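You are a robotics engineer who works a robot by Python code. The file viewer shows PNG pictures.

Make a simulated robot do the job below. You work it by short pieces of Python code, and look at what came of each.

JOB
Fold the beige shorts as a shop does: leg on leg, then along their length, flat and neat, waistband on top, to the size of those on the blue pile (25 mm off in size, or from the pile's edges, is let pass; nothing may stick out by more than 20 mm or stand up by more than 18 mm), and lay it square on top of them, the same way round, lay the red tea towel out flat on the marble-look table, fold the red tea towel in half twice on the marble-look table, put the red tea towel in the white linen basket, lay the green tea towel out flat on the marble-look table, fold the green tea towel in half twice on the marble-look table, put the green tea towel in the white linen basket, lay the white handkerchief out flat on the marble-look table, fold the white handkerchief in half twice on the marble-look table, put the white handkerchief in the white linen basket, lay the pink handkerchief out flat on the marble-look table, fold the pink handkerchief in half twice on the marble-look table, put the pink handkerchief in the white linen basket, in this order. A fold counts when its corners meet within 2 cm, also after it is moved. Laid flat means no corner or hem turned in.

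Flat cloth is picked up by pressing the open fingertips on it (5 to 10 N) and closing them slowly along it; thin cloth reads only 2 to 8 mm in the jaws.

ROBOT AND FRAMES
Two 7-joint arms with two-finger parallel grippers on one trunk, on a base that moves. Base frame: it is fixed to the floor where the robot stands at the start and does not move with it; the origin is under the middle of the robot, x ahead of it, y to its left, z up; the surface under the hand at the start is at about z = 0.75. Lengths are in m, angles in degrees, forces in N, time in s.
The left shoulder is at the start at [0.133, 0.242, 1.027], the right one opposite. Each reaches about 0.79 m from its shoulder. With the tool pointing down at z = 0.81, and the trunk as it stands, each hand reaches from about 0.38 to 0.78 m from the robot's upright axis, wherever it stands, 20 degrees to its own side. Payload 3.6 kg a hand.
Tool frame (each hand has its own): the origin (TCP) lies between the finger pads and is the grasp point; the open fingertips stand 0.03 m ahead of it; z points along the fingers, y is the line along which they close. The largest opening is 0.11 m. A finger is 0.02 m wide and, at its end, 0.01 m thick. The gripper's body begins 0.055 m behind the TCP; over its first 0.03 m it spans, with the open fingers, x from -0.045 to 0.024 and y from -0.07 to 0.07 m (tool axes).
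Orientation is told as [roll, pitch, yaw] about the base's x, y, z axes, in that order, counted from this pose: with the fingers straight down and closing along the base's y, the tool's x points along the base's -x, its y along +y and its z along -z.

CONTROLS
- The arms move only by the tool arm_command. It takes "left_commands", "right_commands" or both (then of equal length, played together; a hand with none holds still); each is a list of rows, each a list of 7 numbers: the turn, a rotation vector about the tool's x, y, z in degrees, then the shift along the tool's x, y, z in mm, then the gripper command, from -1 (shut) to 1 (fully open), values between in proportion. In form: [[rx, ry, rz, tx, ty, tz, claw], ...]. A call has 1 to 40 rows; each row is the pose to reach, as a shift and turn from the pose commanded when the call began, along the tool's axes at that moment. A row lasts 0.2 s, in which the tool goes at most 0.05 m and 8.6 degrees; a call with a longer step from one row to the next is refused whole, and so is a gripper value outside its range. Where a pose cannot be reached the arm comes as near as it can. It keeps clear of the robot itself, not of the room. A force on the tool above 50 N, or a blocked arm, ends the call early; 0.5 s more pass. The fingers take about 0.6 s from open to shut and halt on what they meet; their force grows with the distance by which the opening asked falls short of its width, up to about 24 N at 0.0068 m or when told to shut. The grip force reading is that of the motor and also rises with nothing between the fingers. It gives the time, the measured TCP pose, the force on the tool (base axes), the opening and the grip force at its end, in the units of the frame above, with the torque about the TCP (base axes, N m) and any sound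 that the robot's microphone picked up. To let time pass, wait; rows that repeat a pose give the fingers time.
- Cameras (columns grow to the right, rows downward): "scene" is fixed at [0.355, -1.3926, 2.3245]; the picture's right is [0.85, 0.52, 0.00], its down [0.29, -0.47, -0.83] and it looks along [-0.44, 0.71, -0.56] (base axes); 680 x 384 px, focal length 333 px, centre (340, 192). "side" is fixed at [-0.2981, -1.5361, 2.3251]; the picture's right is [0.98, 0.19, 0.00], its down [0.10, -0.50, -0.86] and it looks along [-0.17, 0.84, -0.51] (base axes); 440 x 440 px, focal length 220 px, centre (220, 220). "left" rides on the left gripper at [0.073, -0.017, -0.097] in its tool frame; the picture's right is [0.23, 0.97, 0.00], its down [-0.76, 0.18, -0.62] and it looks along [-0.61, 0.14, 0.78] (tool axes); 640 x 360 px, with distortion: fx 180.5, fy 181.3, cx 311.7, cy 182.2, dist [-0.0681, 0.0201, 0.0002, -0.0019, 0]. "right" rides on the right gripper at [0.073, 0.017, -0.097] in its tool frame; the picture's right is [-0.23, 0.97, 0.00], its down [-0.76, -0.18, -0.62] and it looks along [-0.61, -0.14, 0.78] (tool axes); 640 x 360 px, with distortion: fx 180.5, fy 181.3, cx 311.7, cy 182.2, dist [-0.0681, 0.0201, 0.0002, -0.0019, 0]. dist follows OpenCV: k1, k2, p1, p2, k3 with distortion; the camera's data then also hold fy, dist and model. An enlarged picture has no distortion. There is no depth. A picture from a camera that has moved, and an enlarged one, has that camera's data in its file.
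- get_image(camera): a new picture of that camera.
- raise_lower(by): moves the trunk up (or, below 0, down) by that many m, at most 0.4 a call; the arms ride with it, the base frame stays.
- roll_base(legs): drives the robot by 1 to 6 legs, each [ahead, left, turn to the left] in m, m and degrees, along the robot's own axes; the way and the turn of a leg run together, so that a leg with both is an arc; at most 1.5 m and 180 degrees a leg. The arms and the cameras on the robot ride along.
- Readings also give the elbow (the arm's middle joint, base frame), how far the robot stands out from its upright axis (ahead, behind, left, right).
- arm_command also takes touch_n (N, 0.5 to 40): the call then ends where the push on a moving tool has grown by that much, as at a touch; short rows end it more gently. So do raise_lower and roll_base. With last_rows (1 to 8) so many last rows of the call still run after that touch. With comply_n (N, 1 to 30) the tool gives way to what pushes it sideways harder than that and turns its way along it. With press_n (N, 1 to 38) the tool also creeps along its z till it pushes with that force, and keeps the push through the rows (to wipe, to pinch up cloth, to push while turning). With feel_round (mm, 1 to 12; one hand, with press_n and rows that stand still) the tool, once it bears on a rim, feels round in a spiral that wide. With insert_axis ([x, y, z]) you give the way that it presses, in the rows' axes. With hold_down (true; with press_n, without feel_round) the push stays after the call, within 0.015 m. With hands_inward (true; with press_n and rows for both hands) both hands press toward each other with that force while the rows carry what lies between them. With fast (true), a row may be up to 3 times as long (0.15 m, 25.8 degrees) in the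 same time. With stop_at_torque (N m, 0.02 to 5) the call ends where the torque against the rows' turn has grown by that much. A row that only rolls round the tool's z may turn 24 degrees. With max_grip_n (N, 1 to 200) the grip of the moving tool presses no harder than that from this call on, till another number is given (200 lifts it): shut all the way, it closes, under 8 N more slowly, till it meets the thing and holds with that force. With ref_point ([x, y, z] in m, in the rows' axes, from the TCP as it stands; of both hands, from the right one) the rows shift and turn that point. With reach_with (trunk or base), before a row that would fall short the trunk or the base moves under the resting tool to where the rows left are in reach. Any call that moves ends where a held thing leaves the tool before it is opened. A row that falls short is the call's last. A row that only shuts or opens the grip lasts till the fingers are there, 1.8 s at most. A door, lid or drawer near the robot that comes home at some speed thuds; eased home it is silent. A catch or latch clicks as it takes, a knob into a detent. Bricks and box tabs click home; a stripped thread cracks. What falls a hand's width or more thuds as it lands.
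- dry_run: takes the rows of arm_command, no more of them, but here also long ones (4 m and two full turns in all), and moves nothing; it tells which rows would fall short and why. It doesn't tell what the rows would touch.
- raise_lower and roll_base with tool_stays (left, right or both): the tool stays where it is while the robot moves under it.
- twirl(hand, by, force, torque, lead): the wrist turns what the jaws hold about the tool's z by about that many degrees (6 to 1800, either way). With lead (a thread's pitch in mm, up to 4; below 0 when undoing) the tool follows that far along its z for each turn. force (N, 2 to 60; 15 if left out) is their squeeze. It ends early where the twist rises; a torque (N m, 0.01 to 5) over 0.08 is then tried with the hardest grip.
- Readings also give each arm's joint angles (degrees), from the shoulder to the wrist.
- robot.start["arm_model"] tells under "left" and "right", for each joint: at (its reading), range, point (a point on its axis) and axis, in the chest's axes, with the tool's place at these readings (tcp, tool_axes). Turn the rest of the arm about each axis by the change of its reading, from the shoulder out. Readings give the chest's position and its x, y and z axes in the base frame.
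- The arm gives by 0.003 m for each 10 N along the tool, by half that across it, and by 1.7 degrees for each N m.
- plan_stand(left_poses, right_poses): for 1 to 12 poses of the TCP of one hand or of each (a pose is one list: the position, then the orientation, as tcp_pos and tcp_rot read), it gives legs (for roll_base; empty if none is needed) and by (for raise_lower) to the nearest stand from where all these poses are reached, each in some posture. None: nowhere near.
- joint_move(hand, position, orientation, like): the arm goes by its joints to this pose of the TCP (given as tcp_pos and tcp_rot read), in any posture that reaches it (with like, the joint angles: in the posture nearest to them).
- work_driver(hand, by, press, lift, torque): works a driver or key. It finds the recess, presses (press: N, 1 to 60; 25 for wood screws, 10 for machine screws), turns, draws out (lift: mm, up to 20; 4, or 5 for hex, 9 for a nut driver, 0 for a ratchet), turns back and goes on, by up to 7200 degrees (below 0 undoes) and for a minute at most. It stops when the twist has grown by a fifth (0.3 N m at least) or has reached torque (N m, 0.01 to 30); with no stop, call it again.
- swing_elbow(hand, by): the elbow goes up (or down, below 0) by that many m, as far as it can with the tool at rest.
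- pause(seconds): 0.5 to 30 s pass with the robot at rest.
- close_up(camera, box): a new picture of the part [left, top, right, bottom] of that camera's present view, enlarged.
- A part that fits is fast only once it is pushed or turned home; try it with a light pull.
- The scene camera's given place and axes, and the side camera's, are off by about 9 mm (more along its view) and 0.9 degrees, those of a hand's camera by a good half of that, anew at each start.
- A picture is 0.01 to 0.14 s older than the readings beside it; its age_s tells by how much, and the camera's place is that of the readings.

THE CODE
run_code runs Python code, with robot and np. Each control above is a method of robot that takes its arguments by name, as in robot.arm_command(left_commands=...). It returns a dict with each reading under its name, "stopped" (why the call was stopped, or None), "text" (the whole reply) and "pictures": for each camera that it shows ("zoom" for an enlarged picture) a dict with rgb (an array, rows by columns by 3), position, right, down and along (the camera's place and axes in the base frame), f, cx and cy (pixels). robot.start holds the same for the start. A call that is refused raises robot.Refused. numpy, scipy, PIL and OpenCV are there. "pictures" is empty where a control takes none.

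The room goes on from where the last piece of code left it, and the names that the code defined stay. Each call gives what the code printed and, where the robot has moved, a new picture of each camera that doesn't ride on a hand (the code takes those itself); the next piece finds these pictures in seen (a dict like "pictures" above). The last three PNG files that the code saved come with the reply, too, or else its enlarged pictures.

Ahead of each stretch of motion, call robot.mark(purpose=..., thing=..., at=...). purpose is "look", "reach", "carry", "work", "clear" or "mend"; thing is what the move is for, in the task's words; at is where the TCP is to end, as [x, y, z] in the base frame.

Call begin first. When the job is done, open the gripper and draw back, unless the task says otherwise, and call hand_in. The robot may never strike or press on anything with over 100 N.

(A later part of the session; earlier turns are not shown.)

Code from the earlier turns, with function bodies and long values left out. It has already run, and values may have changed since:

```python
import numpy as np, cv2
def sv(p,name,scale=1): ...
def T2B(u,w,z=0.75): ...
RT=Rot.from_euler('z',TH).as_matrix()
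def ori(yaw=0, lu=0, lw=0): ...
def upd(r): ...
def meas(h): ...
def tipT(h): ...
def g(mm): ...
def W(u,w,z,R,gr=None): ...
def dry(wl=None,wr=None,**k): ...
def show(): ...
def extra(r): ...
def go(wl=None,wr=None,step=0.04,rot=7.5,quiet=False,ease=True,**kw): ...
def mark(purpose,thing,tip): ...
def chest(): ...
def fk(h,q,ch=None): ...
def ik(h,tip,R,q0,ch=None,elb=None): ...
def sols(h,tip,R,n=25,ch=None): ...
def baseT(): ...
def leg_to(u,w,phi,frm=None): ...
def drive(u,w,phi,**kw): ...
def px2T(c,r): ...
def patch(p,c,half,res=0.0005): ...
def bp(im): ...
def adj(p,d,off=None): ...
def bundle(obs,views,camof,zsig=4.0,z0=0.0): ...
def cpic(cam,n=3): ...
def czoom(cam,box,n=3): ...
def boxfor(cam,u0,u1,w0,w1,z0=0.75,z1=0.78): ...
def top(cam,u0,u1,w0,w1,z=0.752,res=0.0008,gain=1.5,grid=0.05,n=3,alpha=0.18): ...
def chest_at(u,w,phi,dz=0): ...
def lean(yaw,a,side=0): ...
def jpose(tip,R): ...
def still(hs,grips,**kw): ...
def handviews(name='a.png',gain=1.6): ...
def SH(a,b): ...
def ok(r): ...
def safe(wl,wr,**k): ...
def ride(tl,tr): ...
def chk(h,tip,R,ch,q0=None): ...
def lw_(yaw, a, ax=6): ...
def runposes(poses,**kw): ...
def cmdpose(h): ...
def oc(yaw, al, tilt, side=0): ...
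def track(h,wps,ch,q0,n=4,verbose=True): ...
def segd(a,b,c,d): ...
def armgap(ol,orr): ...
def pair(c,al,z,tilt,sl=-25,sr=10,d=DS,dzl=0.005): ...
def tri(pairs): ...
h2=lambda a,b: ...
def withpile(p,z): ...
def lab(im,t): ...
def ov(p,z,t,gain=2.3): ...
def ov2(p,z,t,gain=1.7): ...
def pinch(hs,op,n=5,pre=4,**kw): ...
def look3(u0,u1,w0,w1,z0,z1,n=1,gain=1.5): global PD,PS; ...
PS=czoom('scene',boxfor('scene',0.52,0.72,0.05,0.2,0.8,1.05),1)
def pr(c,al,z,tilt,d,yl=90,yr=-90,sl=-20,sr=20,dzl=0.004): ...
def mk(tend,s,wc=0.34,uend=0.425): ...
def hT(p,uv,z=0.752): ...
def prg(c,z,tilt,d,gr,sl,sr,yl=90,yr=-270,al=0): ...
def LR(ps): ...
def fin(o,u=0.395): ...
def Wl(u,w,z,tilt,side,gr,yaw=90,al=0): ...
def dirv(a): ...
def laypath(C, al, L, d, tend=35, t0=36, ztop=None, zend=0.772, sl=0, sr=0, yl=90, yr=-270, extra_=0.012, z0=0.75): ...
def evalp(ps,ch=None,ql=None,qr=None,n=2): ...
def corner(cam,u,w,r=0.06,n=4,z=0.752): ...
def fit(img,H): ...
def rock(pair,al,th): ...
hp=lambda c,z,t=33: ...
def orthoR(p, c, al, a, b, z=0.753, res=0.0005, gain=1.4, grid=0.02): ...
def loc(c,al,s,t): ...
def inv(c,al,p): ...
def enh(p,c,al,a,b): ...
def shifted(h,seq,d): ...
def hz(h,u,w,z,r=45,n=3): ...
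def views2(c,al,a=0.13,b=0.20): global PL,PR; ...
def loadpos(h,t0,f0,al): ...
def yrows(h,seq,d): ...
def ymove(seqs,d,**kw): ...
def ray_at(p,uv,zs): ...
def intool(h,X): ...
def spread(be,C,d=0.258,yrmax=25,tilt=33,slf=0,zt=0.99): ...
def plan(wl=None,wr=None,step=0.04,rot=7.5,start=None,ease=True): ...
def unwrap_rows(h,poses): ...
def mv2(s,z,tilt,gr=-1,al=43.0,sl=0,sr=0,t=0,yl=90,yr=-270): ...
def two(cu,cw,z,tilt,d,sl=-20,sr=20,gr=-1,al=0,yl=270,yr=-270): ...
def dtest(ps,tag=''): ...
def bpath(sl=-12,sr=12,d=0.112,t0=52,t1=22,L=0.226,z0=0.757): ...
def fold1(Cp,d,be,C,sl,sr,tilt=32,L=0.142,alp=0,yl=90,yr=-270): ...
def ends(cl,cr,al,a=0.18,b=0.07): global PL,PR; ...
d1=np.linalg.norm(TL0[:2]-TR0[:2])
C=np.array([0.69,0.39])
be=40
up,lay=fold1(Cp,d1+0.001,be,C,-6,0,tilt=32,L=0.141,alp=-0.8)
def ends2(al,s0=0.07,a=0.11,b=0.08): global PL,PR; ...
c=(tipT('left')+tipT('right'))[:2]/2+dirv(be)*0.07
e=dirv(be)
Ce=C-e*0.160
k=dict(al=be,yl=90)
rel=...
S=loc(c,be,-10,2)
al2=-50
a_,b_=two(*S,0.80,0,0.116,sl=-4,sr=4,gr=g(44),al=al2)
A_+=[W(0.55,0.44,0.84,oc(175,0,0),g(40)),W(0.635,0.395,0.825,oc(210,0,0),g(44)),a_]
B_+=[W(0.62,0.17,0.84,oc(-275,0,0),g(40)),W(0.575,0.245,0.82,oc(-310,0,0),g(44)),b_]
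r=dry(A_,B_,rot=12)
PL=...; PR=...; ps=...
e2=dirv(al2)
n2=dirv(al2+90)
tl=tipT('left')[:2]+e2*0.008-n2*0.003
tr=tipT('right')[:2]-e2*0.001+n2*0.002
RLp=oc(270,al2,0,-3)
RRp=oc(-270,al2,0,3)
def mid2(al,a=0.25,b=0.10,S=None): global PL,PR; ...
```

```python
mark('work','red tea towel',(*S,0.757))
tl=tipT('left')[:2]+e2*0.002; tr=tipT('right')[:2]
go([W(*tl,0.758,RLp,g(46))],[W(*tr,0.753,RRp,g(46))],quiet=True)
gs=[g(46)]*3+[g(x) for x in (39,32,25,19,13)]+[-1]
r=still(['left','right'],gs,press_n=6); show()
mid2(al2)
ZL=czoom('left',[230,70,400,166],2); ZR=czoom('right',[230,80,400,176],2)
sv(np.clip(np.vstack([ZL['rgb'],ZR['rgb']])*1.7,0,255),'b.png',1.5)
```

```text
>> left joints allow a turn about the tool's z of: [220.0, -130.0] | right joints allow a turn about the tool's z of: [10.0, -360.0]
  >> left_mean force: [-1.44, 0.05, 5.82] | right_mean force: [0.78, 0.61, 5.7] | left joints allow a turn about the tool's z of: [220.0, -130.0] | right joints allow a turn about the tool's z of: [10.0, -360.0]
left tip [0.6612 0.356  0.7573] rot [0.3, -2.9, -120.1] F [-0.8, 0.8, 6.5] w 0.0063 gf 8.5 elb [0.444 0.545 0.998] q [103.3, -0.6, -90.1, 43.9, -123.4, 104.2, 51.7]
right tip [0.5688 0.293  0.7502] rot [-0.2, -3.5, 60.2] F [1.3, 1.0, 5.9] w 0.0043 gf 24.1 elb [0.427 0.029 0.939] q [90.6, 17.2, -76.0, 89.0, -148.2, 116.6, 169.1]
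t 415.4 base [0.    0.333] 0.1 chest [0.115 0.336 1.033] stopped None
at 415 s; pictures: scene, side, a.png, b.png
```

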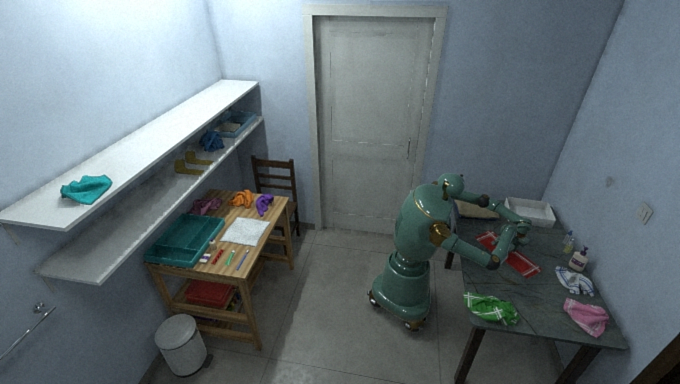

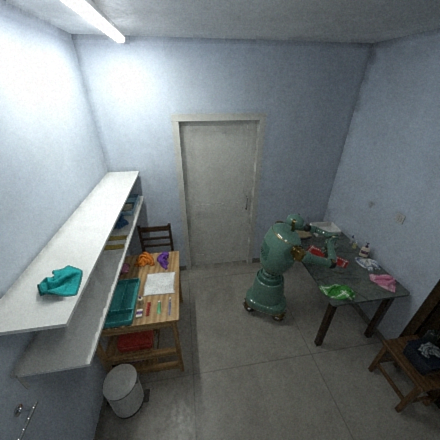

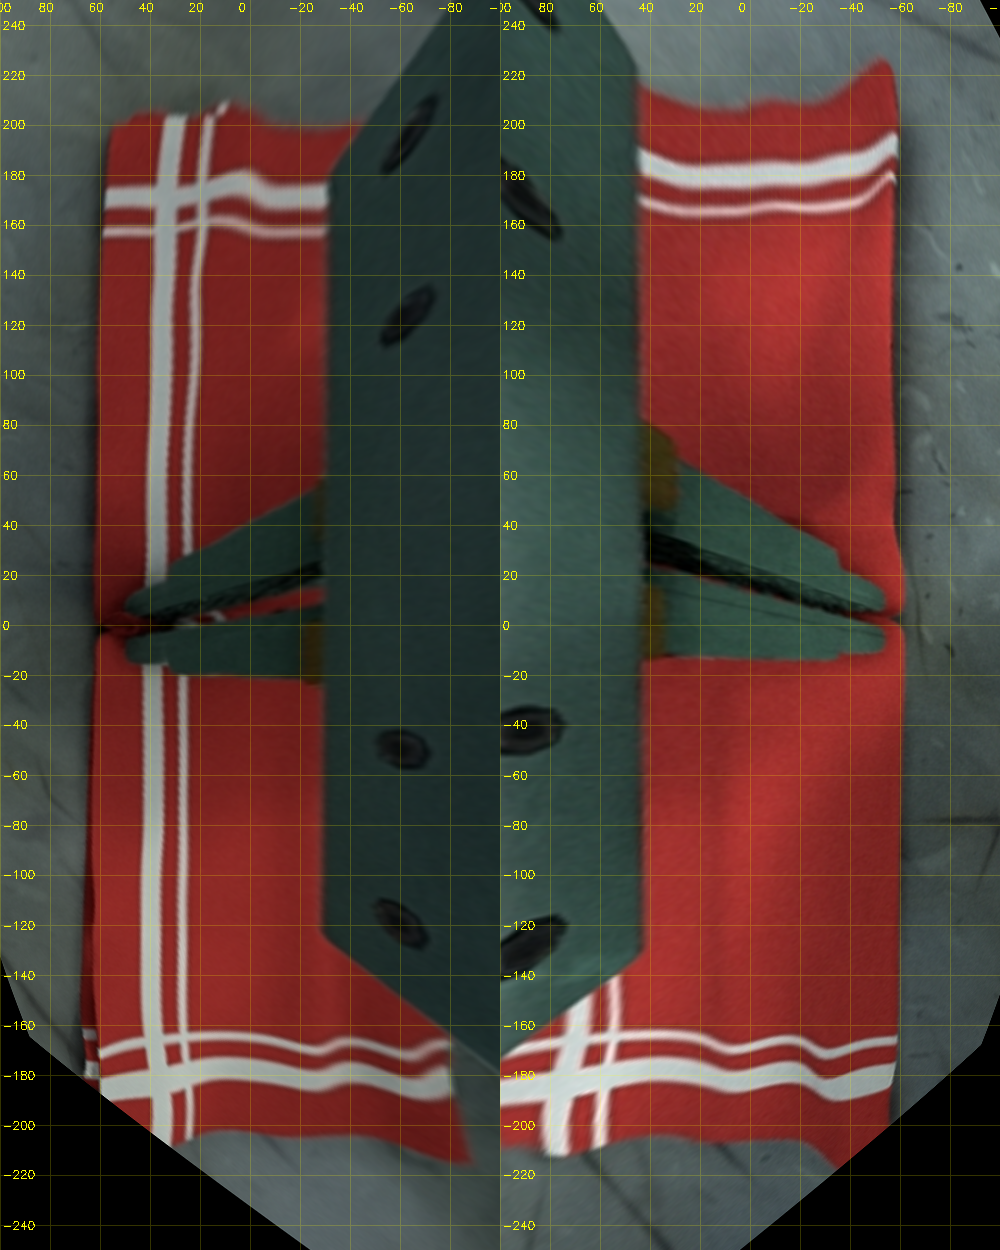

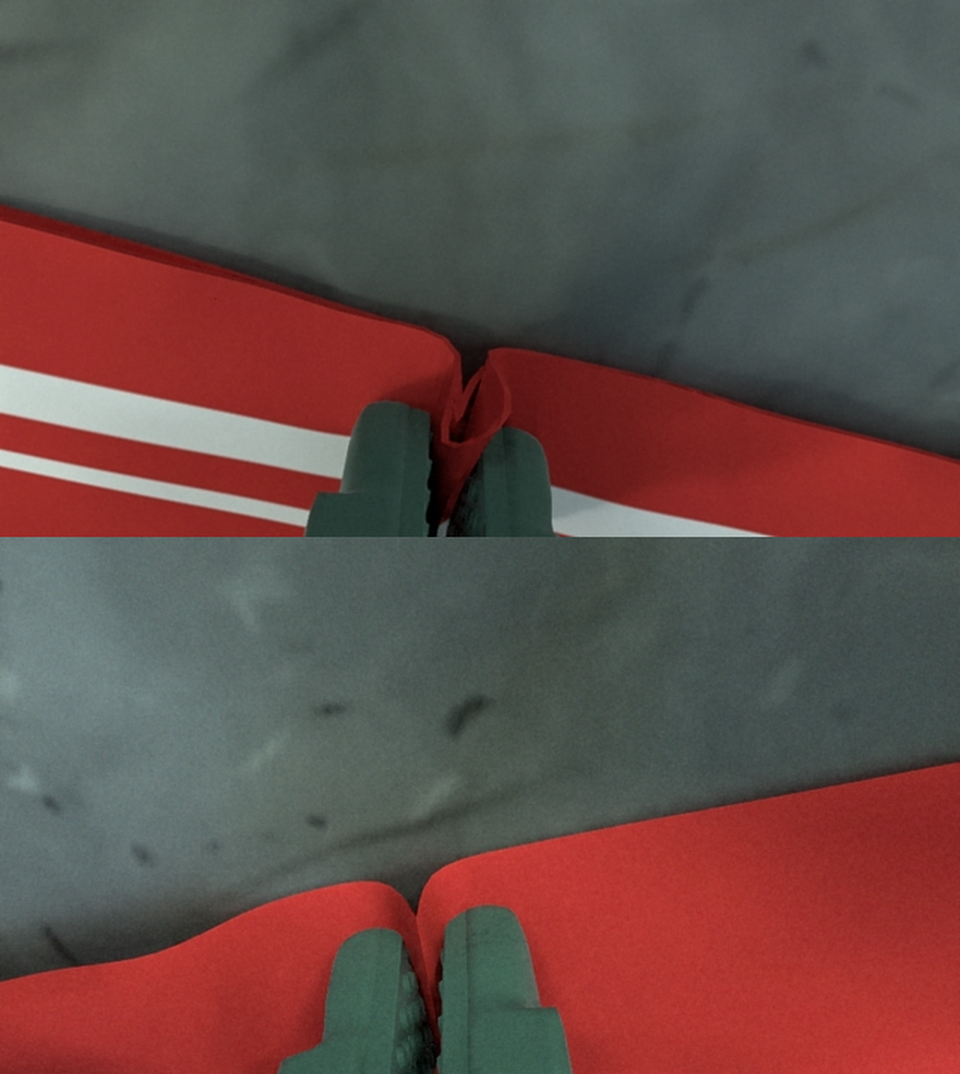

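```python
TL0=tipT('left').copy(); TR0=tipT('right').copy()
ps_=[(T2B(*(TL0+[0,0,dz])),RLp,-1) for dz in (0.002,0.003,0.003)]; qs_=[(T2B(*(TR0+[0,0,dz])),RRp,-1) for dz in (0.002,0.003,0.003)]
r=runposes({'left':ps_,'right':qs_}); show()
```

```text
>> left joints allow a turn about the tool's z of: [220.0, -130.0] | right joints allow a turn about the tool's z of: [10.0, -360.0]
left tip [0.6614 0.3558 0.7592] rot [-0.5, -3.1, -120.1] F [-0.9, -0.4, -0.4] w 0.0062 gf 8.6 elb [0.444 0.541 1.   ] q [103.8, -1.4, -90.5, 42.4, -123.1, 105.2, 50.5]
right tip [0.5692 0.2927 0.7512] rot [-0.1, -2.7, 59.9] F [0.6, 0.7, -0.4] w 0.0043 gf 24.6 elb [0.428 0.03  0.941] q [91.1, 16.8, -76.2, 88.3, -147.9, 117.4, 168.8]
t 416.2 base [0.    0.333] 0.1 chest [0.116 0.336 1.032] stopped None
at 416 s; pictures: scene, side
```

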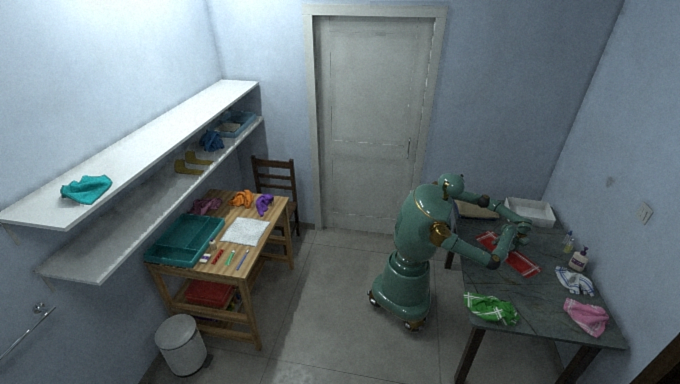

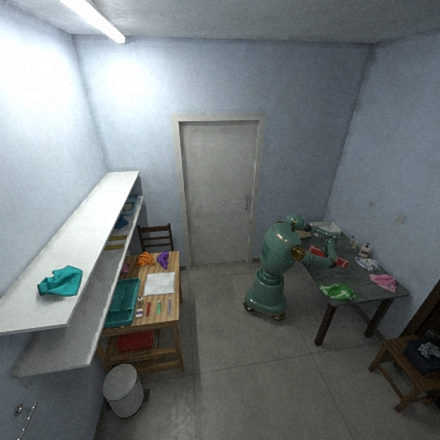

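```python
go([W(TL0[0],TL0[1],0.79,RLp,-1)],[W(TR0[0],TR0[1],0.784,RRp,-1)],step=0.012)
ZL=czoom('left',[200,50,430,180],2); ZR=czoom('right',[200,60,430,190],2)
sv(np.clip(np.vstack([ZL['rgb'],ZR['rgb']])*1.7,0,255),'b.png',1.5)
Cp2=(TL0[:2]+TR0[:2])/2; d2=np.linalg.norm(TL0[:2]-TR0[:2]); alp=np.degrees(np.arctan2(*(TL0-TR0)[[1,0]]))-90; print(Cp2,d2,alp)
```

```text
>> left joints allow a turn about the tool's z of: [220.0, -130.0] | right joints allow a turn about the tool's z of: [10.0, -350.0]
left tip [0.6611 0.3568 0.7903] rot [0.2, -2.9, -120.1] F [-0.7, -0.7, -0.7] w 0.0062 gf 8.7 elb [0.446 0.55  1.018] q [107.0, 0.4, -90.2, 45.9, -122.4, 107.6, 51.1]
right tip [0.5698 0.2929 0.7833] rot [-0.1, -2.7, 59.9] F [0.4, 0.9, -0.7] w 0.0043 gf 24.1 elb [0.434 0.03  0.961] q [94.9, 16.9, -75.6, 89.0, -146.1, 120.6, 167.8]
t 417.4 base [0.    0.333] 0.1 chest [0.116 0.336 1.033] stopped None
[0.61501172 0.32449577] 0.1118846401170572 -55.69014406192027
at 417 s; pictures: scene, side, b.png
```

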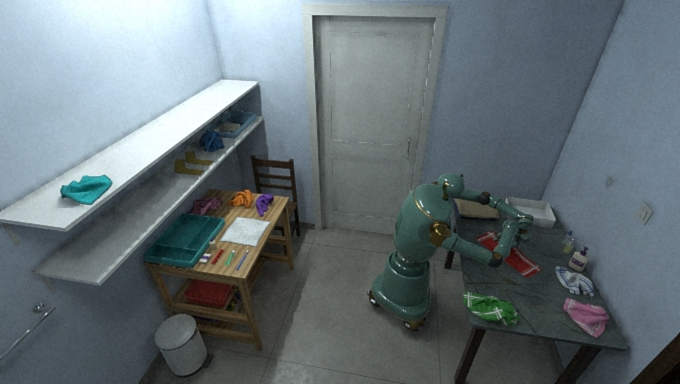

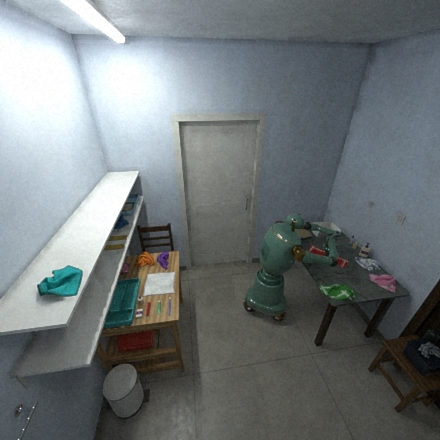

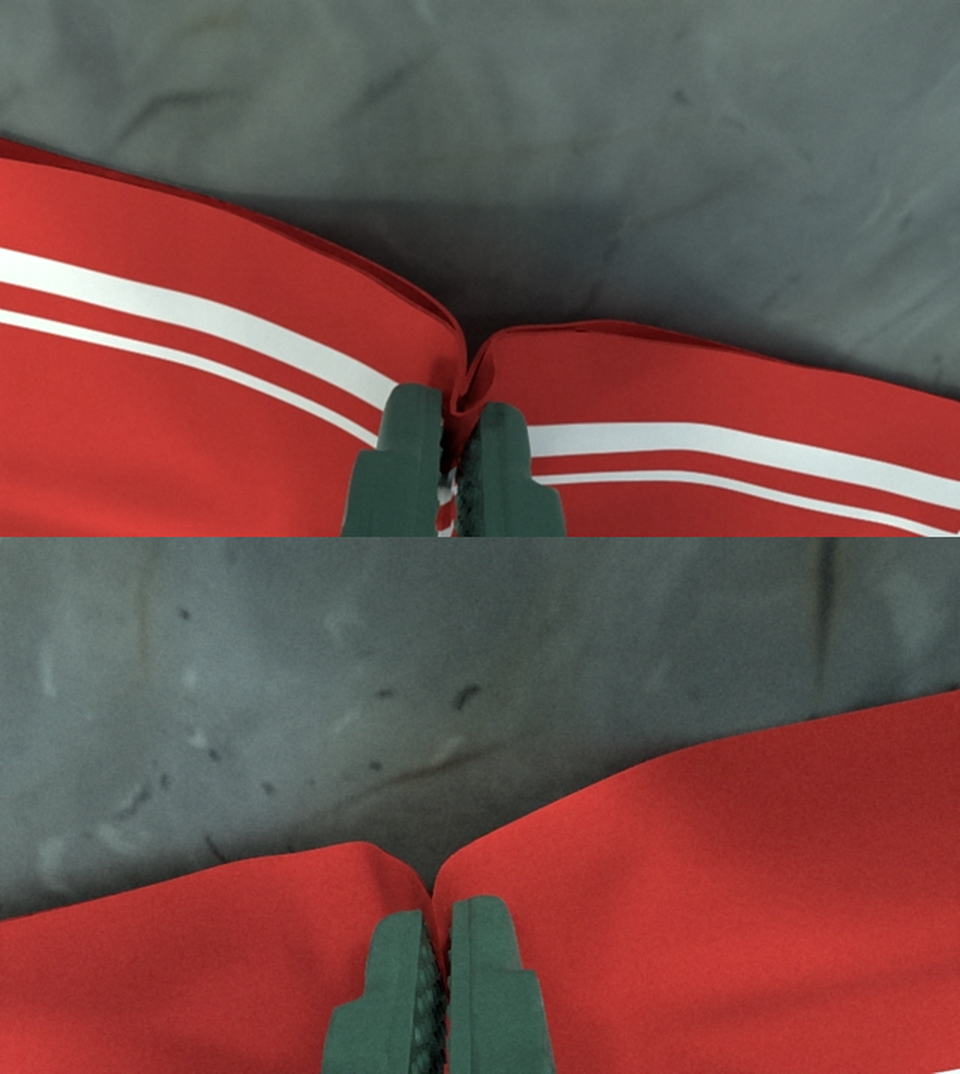

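```python
OFF=np.array([0.0025,-0.004,0.0013])
def duo(C,z,tilt,al,d=0.111,s=3,gr=-1,off=None):
    off=OFF if off is None else off
    a,b=two(C[0],C[1],z,tilt,d,sl=-s,sr=s,gr=gr,al=al); o=RT@off
    return (a[0]+o,a[1],a[2]),(b[0]-o,b[1],b[2])
C2=np.array([0.755,0.42]); u_=np.array([1.0,0])
up=[duo(Cp2,0.86,0,-50,off=np.array([0.0035,-0.0042,0.0013])),duo(Cp2+[0.01,0.005],0.945,8,-48,s=5),duo(Cp2*0.5+C2*0.5,0.988,26,-25,s=7),duo(C2,0.982,46,0,s=8)]
lay=[duo(C2-u_*0.018,0.955,48,0,s=8),duo(C2-u_*0.06,0.935,48,0,s=8),duo(C2-u_*0.115,0.902,45,0,s=8),duo(C2-u_*0.175,0.838,40,0,s=8),duo(C2-u_*0.222,0.79,36,0,s=8),duo(C2-u_*0.238,0.772,34,0,s=8)]
r=dry(*LR(up+lay)); print(evalp(up+lay,n=1))
if ok(r):
    mark('work','red tea towel',(*(C2-u_*0.238),0.772))
    go(*LR(up),step=0.028)
    look3(0.55,0.92,0.25,0.58,0.75,1.0)
    PL=cpic('left',1); PR=cpic('right',1)
    sv(np.clip(np.vstack([PL['rgb'],PR['rgb']])*1.4,0,255),'c.png',1.5)
```

```text
dry 22 rows: every row is in reach
 l e0.000/0 marg [48, 22, 40, 9, 2, 47, 10] minelbz 1.02 r e0.000/0 marg [48, 27, 44, 27, 1, 25, 2] minelbz 0.99 gap 0.122
  >> left joints allow a turn about the tool's z of: [310.0, -70.0] | right joints allow a turn about the tool's z of: [50.0, -320.0]
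left tip [0.7573 0.4721 0.9861] rot [46.2, -5.5, -75.4] F [0.1, 0.8, -1.3] w 0.0039 gf 24.4 elb [0.418 0.708 1.044] q [110.1, 29.6, -71.7, 84.1, -148.2, 88.7, 114.6]
right tip [0.7517 0.3681 0.9808] rot [-46.4, -5.8, 115.9] F [0.1, -0.3, -0.6] w 0.0043 gf 24.2 elb [0.441 0.096 1.082] q [118.0, 5.0, -84.3, 67.6, -145.4, 84.2, 129.1]
t 421.2 base [0.    0.333] 0.1 chest [0.115 0.336 1.033] stopped None
at 422 s; pictures: scene, side, a.png, b.png, c.png
```

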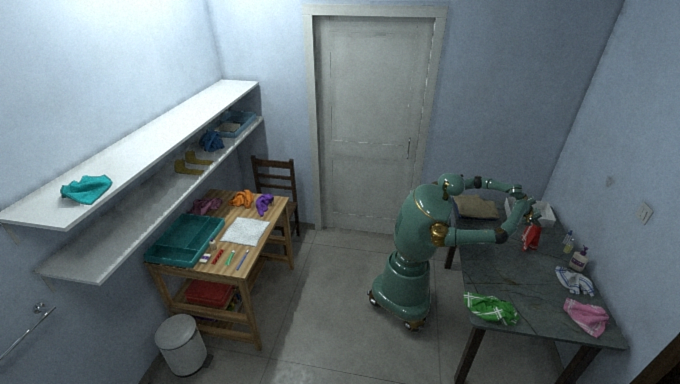

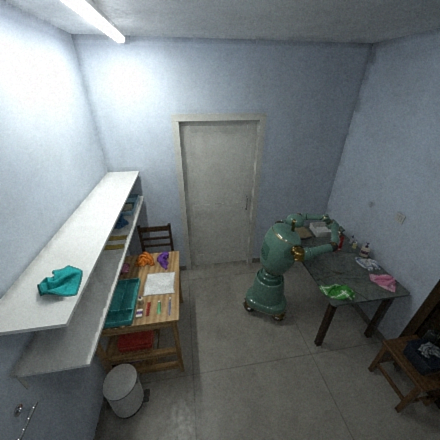

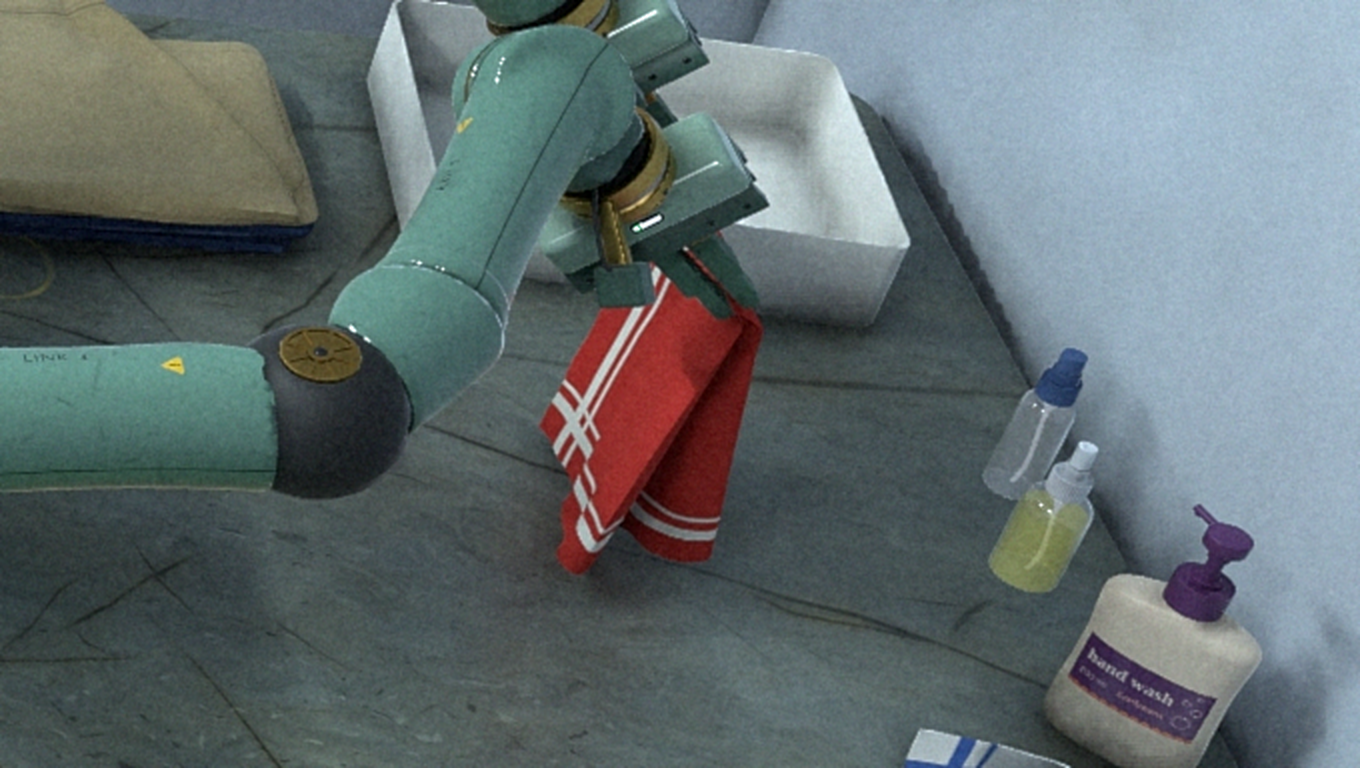

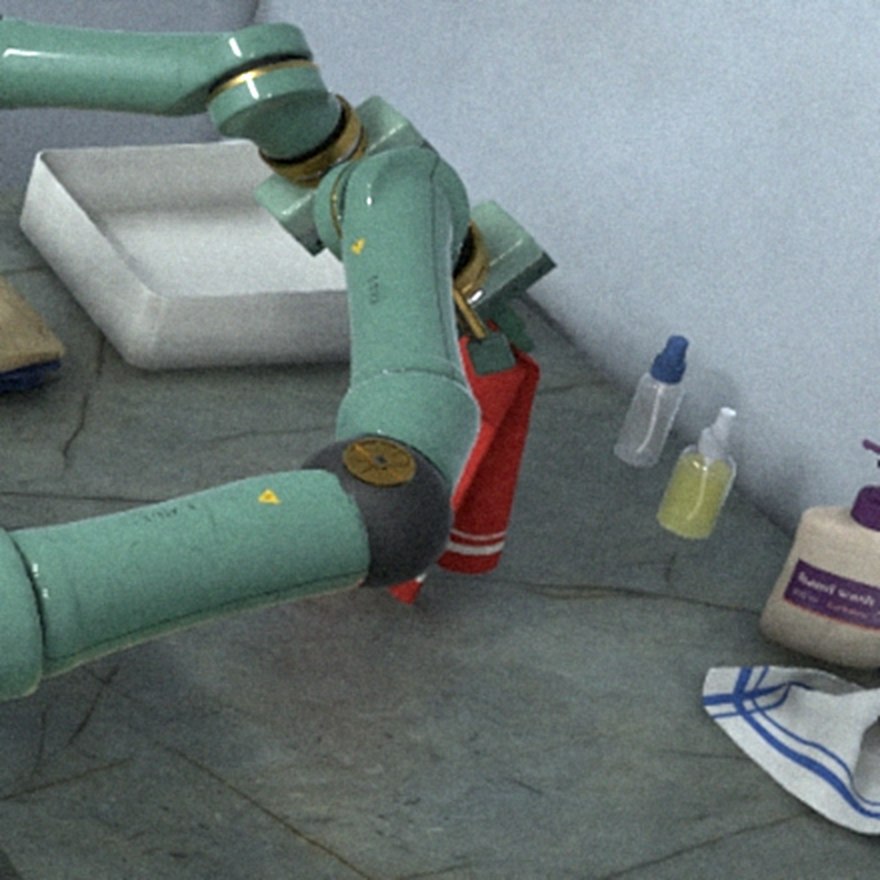

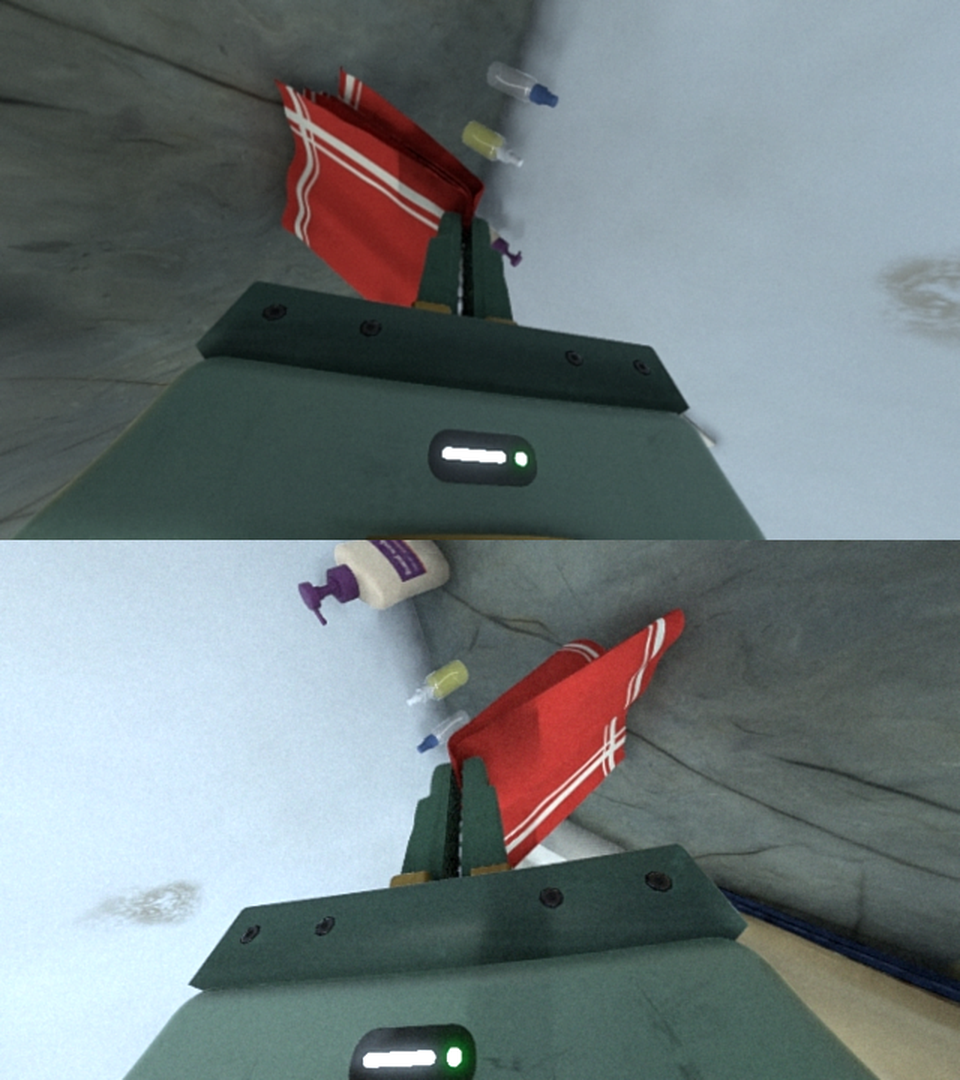

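```python
PR=cpic('right',2); PL=cpic('left',2); look3(0.55,0.92,0.25,0.58,0.75,1.0)
sv(np.clip(np.vstack([czoom('left',[150,20,380,150],2)['rgb'],czoom('right',[270,20,500,150],2)['rgb']])*1.5,0,255),'c.png',1.5)
print(tri([(PS,h2(578,574)),(PD,h2(405,602)),(PR,(682/1.5,70/1.5))]))
print(tri([(PS,h2(709,559)),(PD,h2(494,570)),(PR,(585/1.5,100/1.5))]))
print(tri([(PS,h2(541,426)),(PL,(277/1.5,80/1.5))]))
```

```text
(array([0.7209, 0.3478, 0.7635]), array([2.1, 1.2, 3.3]))
(array([0.7991, 0.3681, 0.7696]), array([3. , 4.8, 7.3]))
(array([0.7348, 0.4808, 0.7695]), array([5.1, 5.1]))
at 422 s; pictures: a.png, b.png, c.png
```

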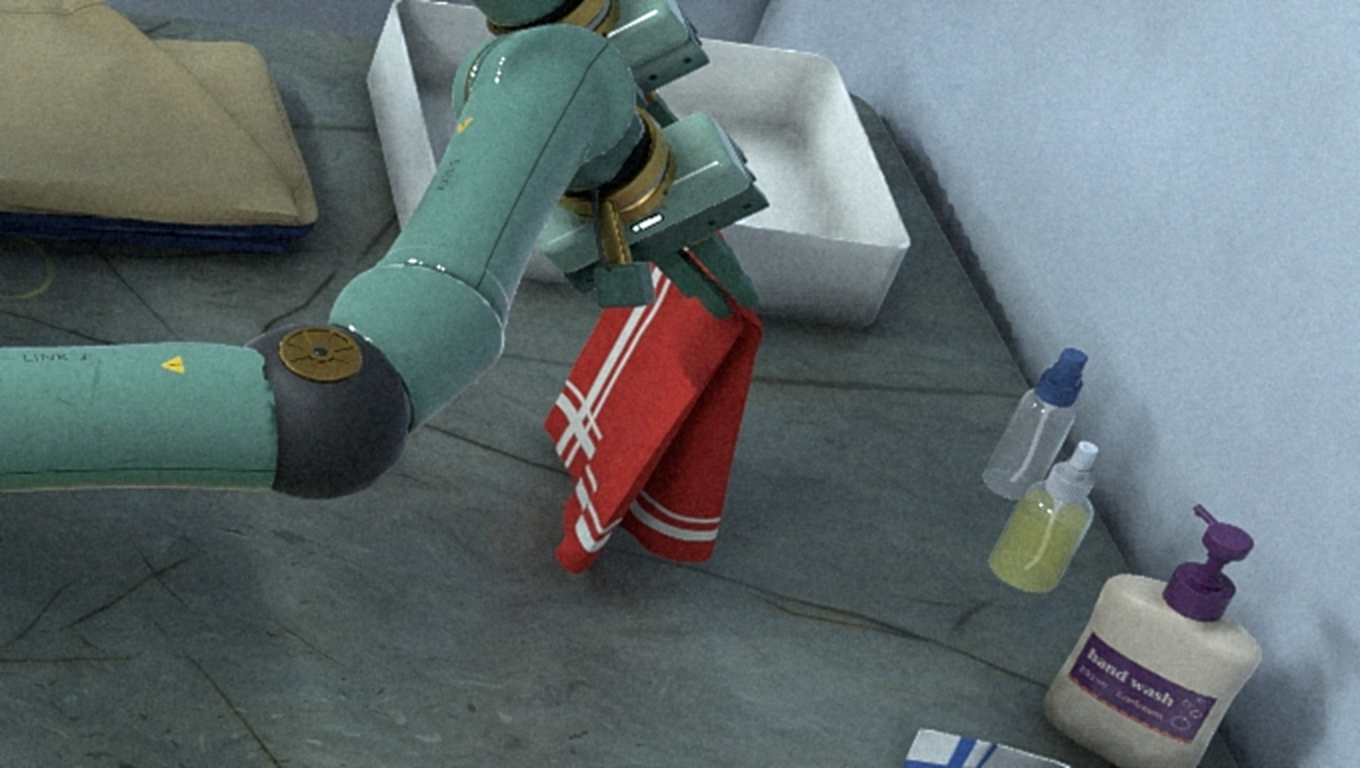

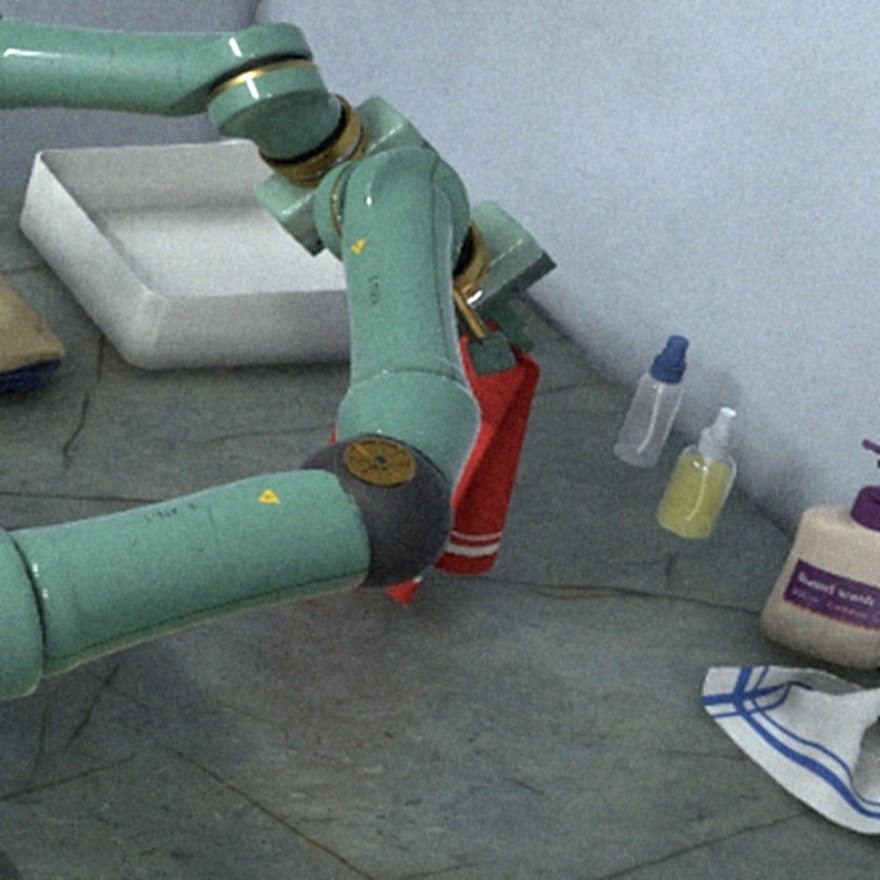

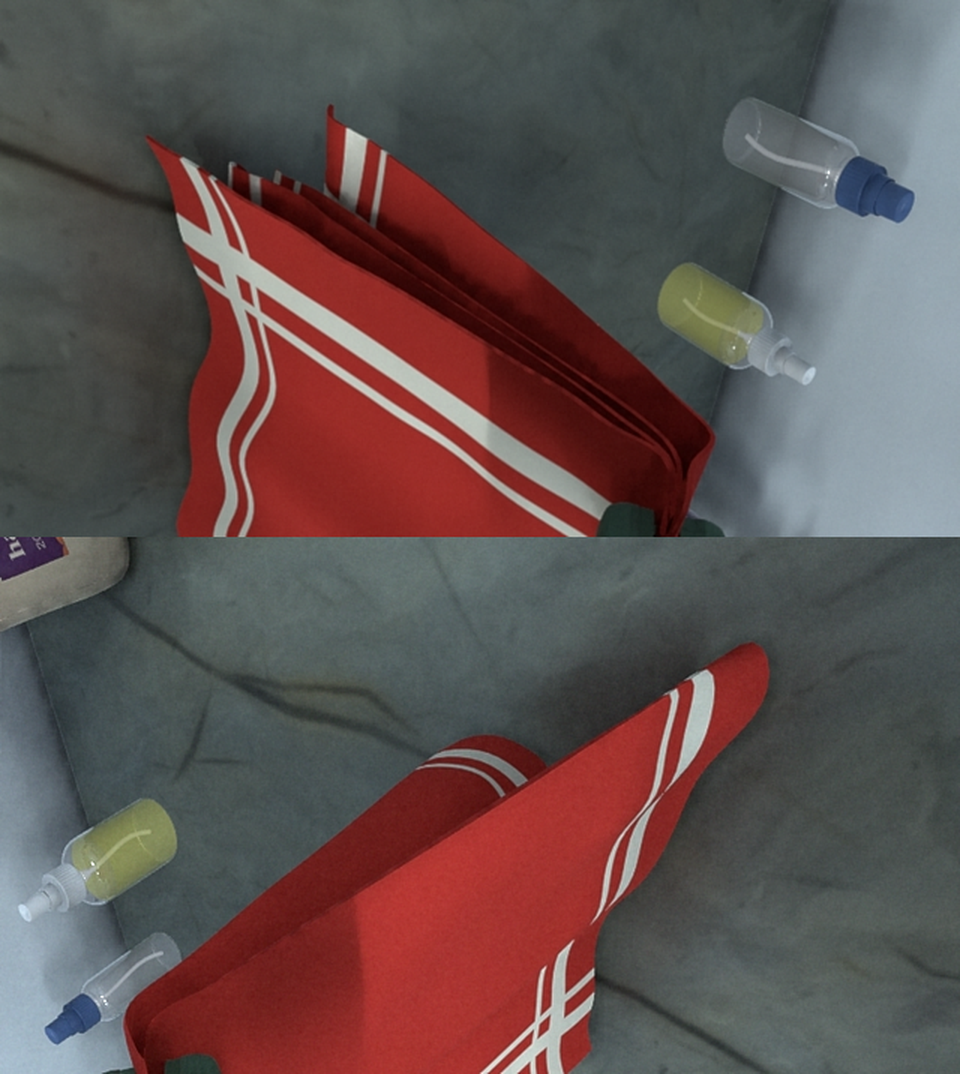

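```python
Q=lambda u,z,t,w=0.42,**k: duo(np.array([u,w]),z,t,0,s=k.pop('s',8),**k)
lay=[Q(0.80,0.978,48),Q(0.785,0.965,50),Q(0.735,0.958,50),Q(0.68,0.936,48),Q(0.62,0.887,44),Q(0.565,0.822,39),Q(0.532,0.784,35),Q(0.518,0.772,33)]
r=dry(*LR(lay),step=0.02)
if ok(r):
    go(*LR(lay[:1]),step=0.015,quiet=True)
    go(*LR(lay[1:]),step=0.022)
    PL=cpic('left',3); PR=cpic('right',3); cc=np.array([0.635,0.42])
    sv(np.hstack([orthoR(PL,cc,0,0.15,0.11,z=0.759,res=0.0004),orthoR(PR,cc,0,0.15,0.11,z=0.753,res=0.0004)]),'a.png',1.2)
    sv(np.clip(np.vstack([hz('left',0.72,0.48,0.76,r=35)['rgb'],hz('right',0.72,0.36,0.755,r=35)['rgb']])*1.5,0,255),'b.png',1.5)
    ps=czoom('scene',boxfor('scene',0.48,0.80,0.30,0.54),3); sv(np.clip(ps['rgb']*1.6,0,255),'c.png',2)
```

```text
dry 22 rows: every row is in reach
  >> left joints allow a turn about the tool's z of: [300.0, -70.0] | right joints allow a turn about the tool's z of: [60.0, -300.0]
  >> left joints allow a turn about the tool's z of: [360.0, -20.0] | right joints allow a turn about the tool's z of: [0.0, -360.0]
left tip [0.5203 0.4709 0.7782] rot [33.2, -6.9, -74.3] F [0.0, 1.0, -0.9] w 0.0038 gf 24.2 elb [0.362 0.787 0.983] q [98.2, 47.6, -93.6, 134.9, -163.9, 93.5, 152.1]
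right tip [0.5155 0.3688 0.7711] rot [-33.3, -7.0, 114.2] F [0.3, -0.3, -0.5] w 0.0042 gf 24.3 elb [0.444 0.056 1.002] q [105.1, 12.2, -100.7, 116.6, -163.3, 100.1, 167.1]
t 428.8 base [0.    0.333] 0.1 chest [0.116 0.336 1.032] stopped None
at 429 s; pictures: scene, side, a.png, b.png, c.png
```

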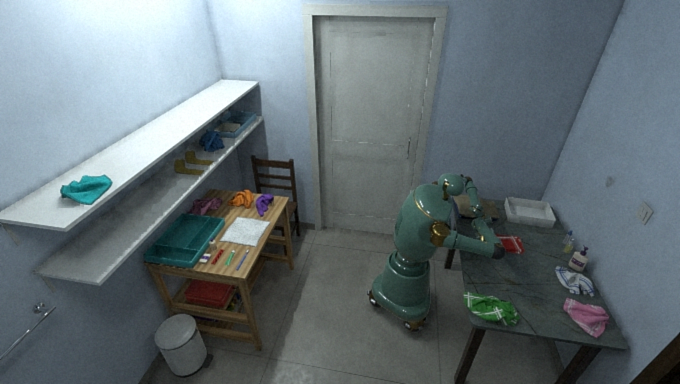

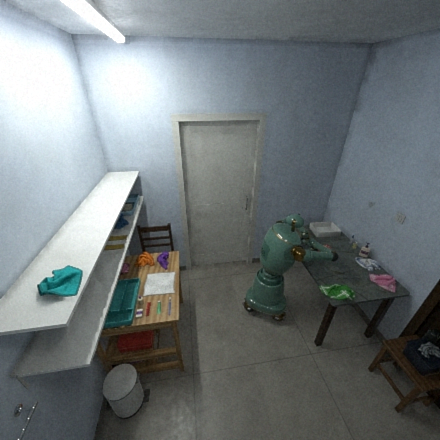

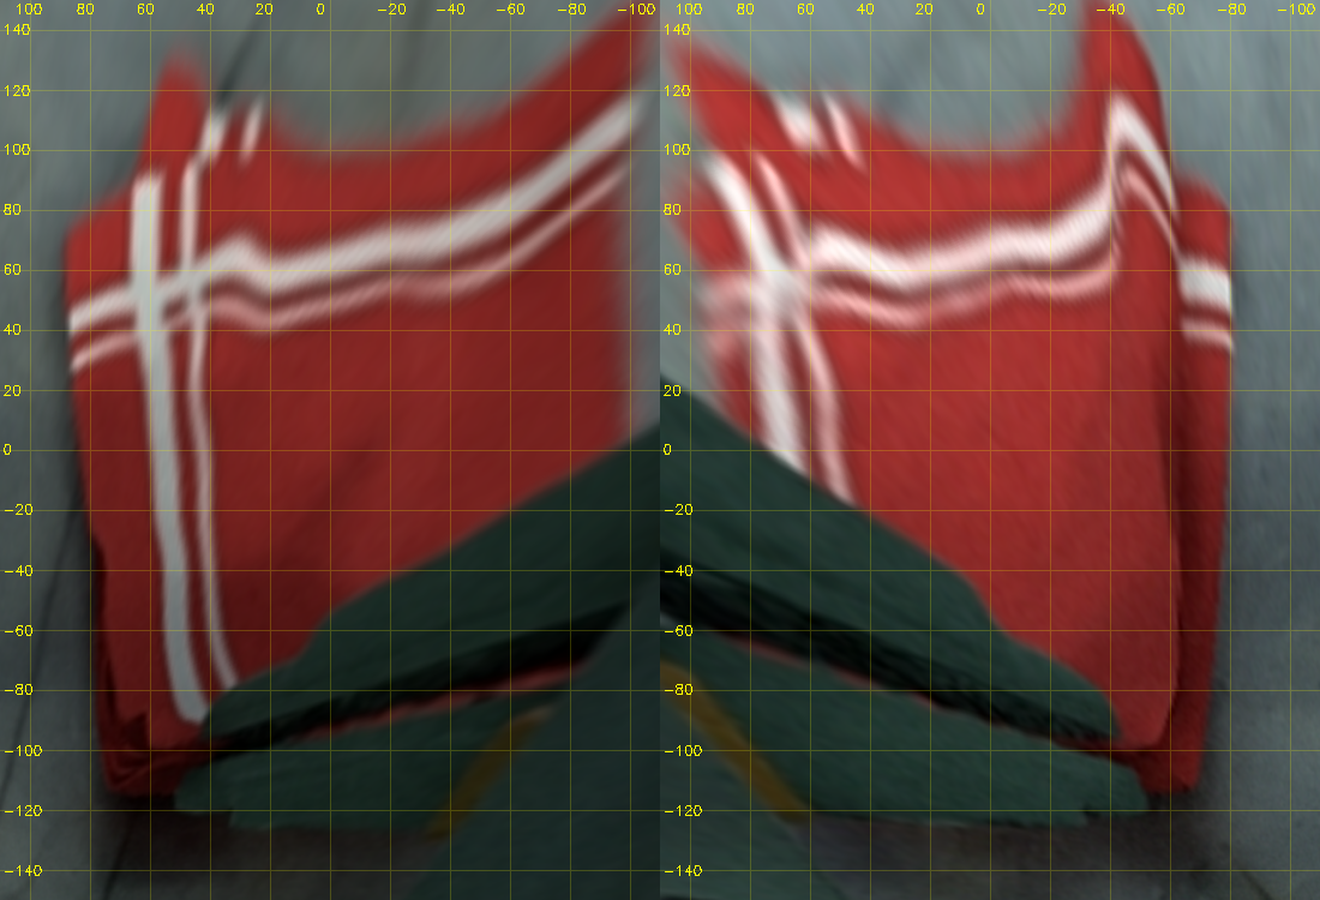

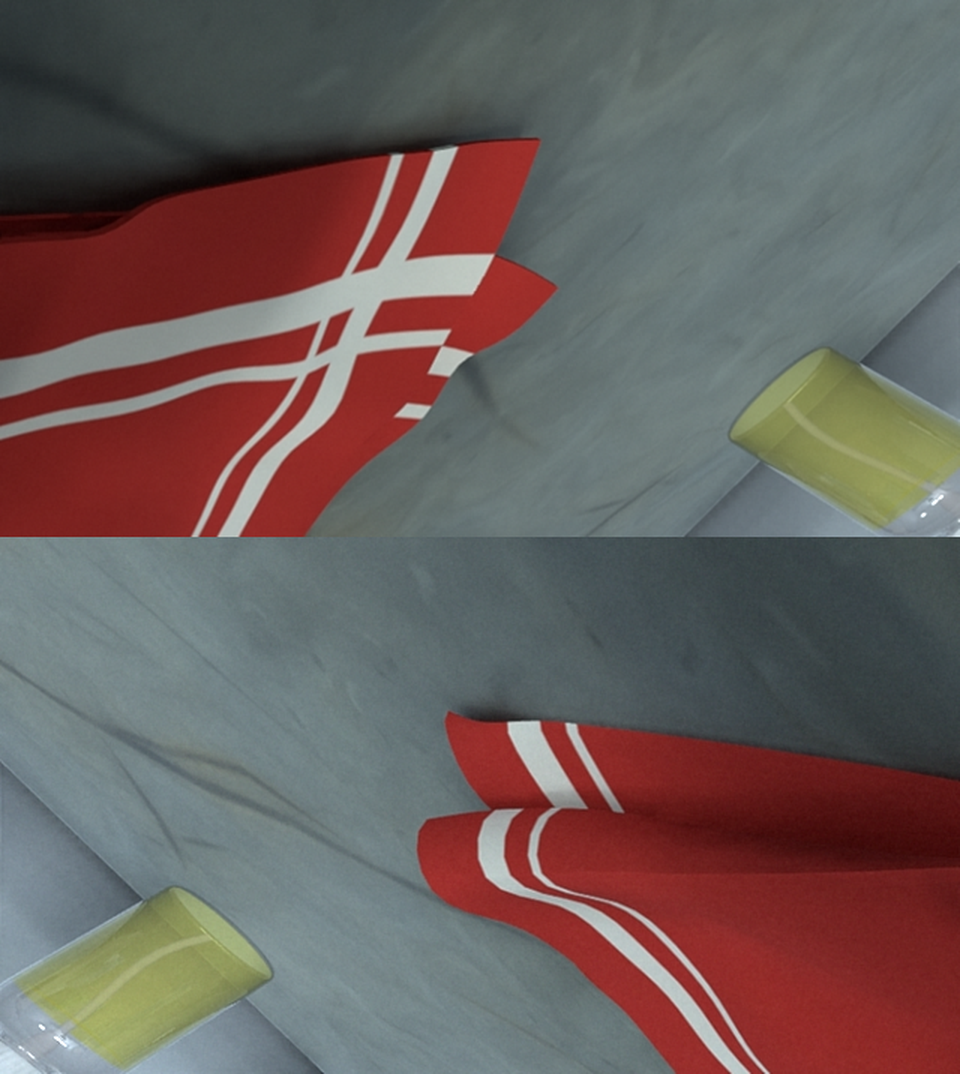

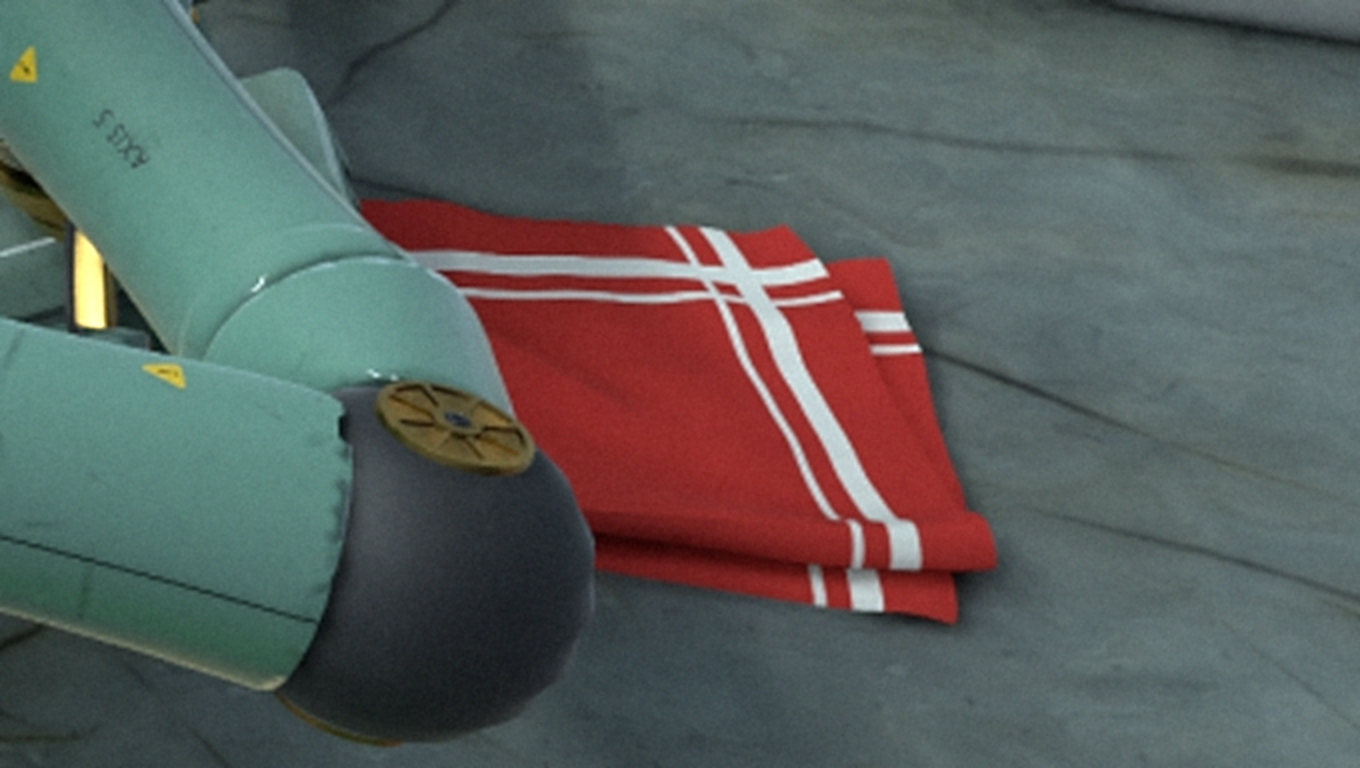

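```python
ZL=hz('left',0.72,0.48,0.76,r=35); pd=czoom('side',boxfor('side',0.55,0.80,0.30,0.54),3)
print('top',tri([(ps,h2(785,226)),(ZL,(540/1.5,139/1.5))]),'second',tri([(ps,h2(888,260)),(ZL,(558/1.5,290/1.5))]))
print(hT(ps,(785,226),0.757),hT(ps,(888,260),0.757),hT(ps,(955,622),0.752),hT(ps,(997,565),0.765))
sv(np.clip(pd['rgb']*1.6,0,255),'a.png',2)
sv(np.clip(czoom('left',[250,40,480,170],3)['rgb']*2.2,0,255),'b.png',2)
```

```text
top (array([0.7013, 0.508 , 0.7598]), array([2.6, 2.6])) second (array([0.7244, 0.484 , 0.771 ]), array([2.9, 2.9]))
[0.70069726 0.50776903 0.757     ] [0.72979135 0.49694281 0.757     ] [0.71418864 0.33269081 0.752     ] [0.725639   0.34657714 0.765     ]
at 429 s; pictures: a.png, b.png
```

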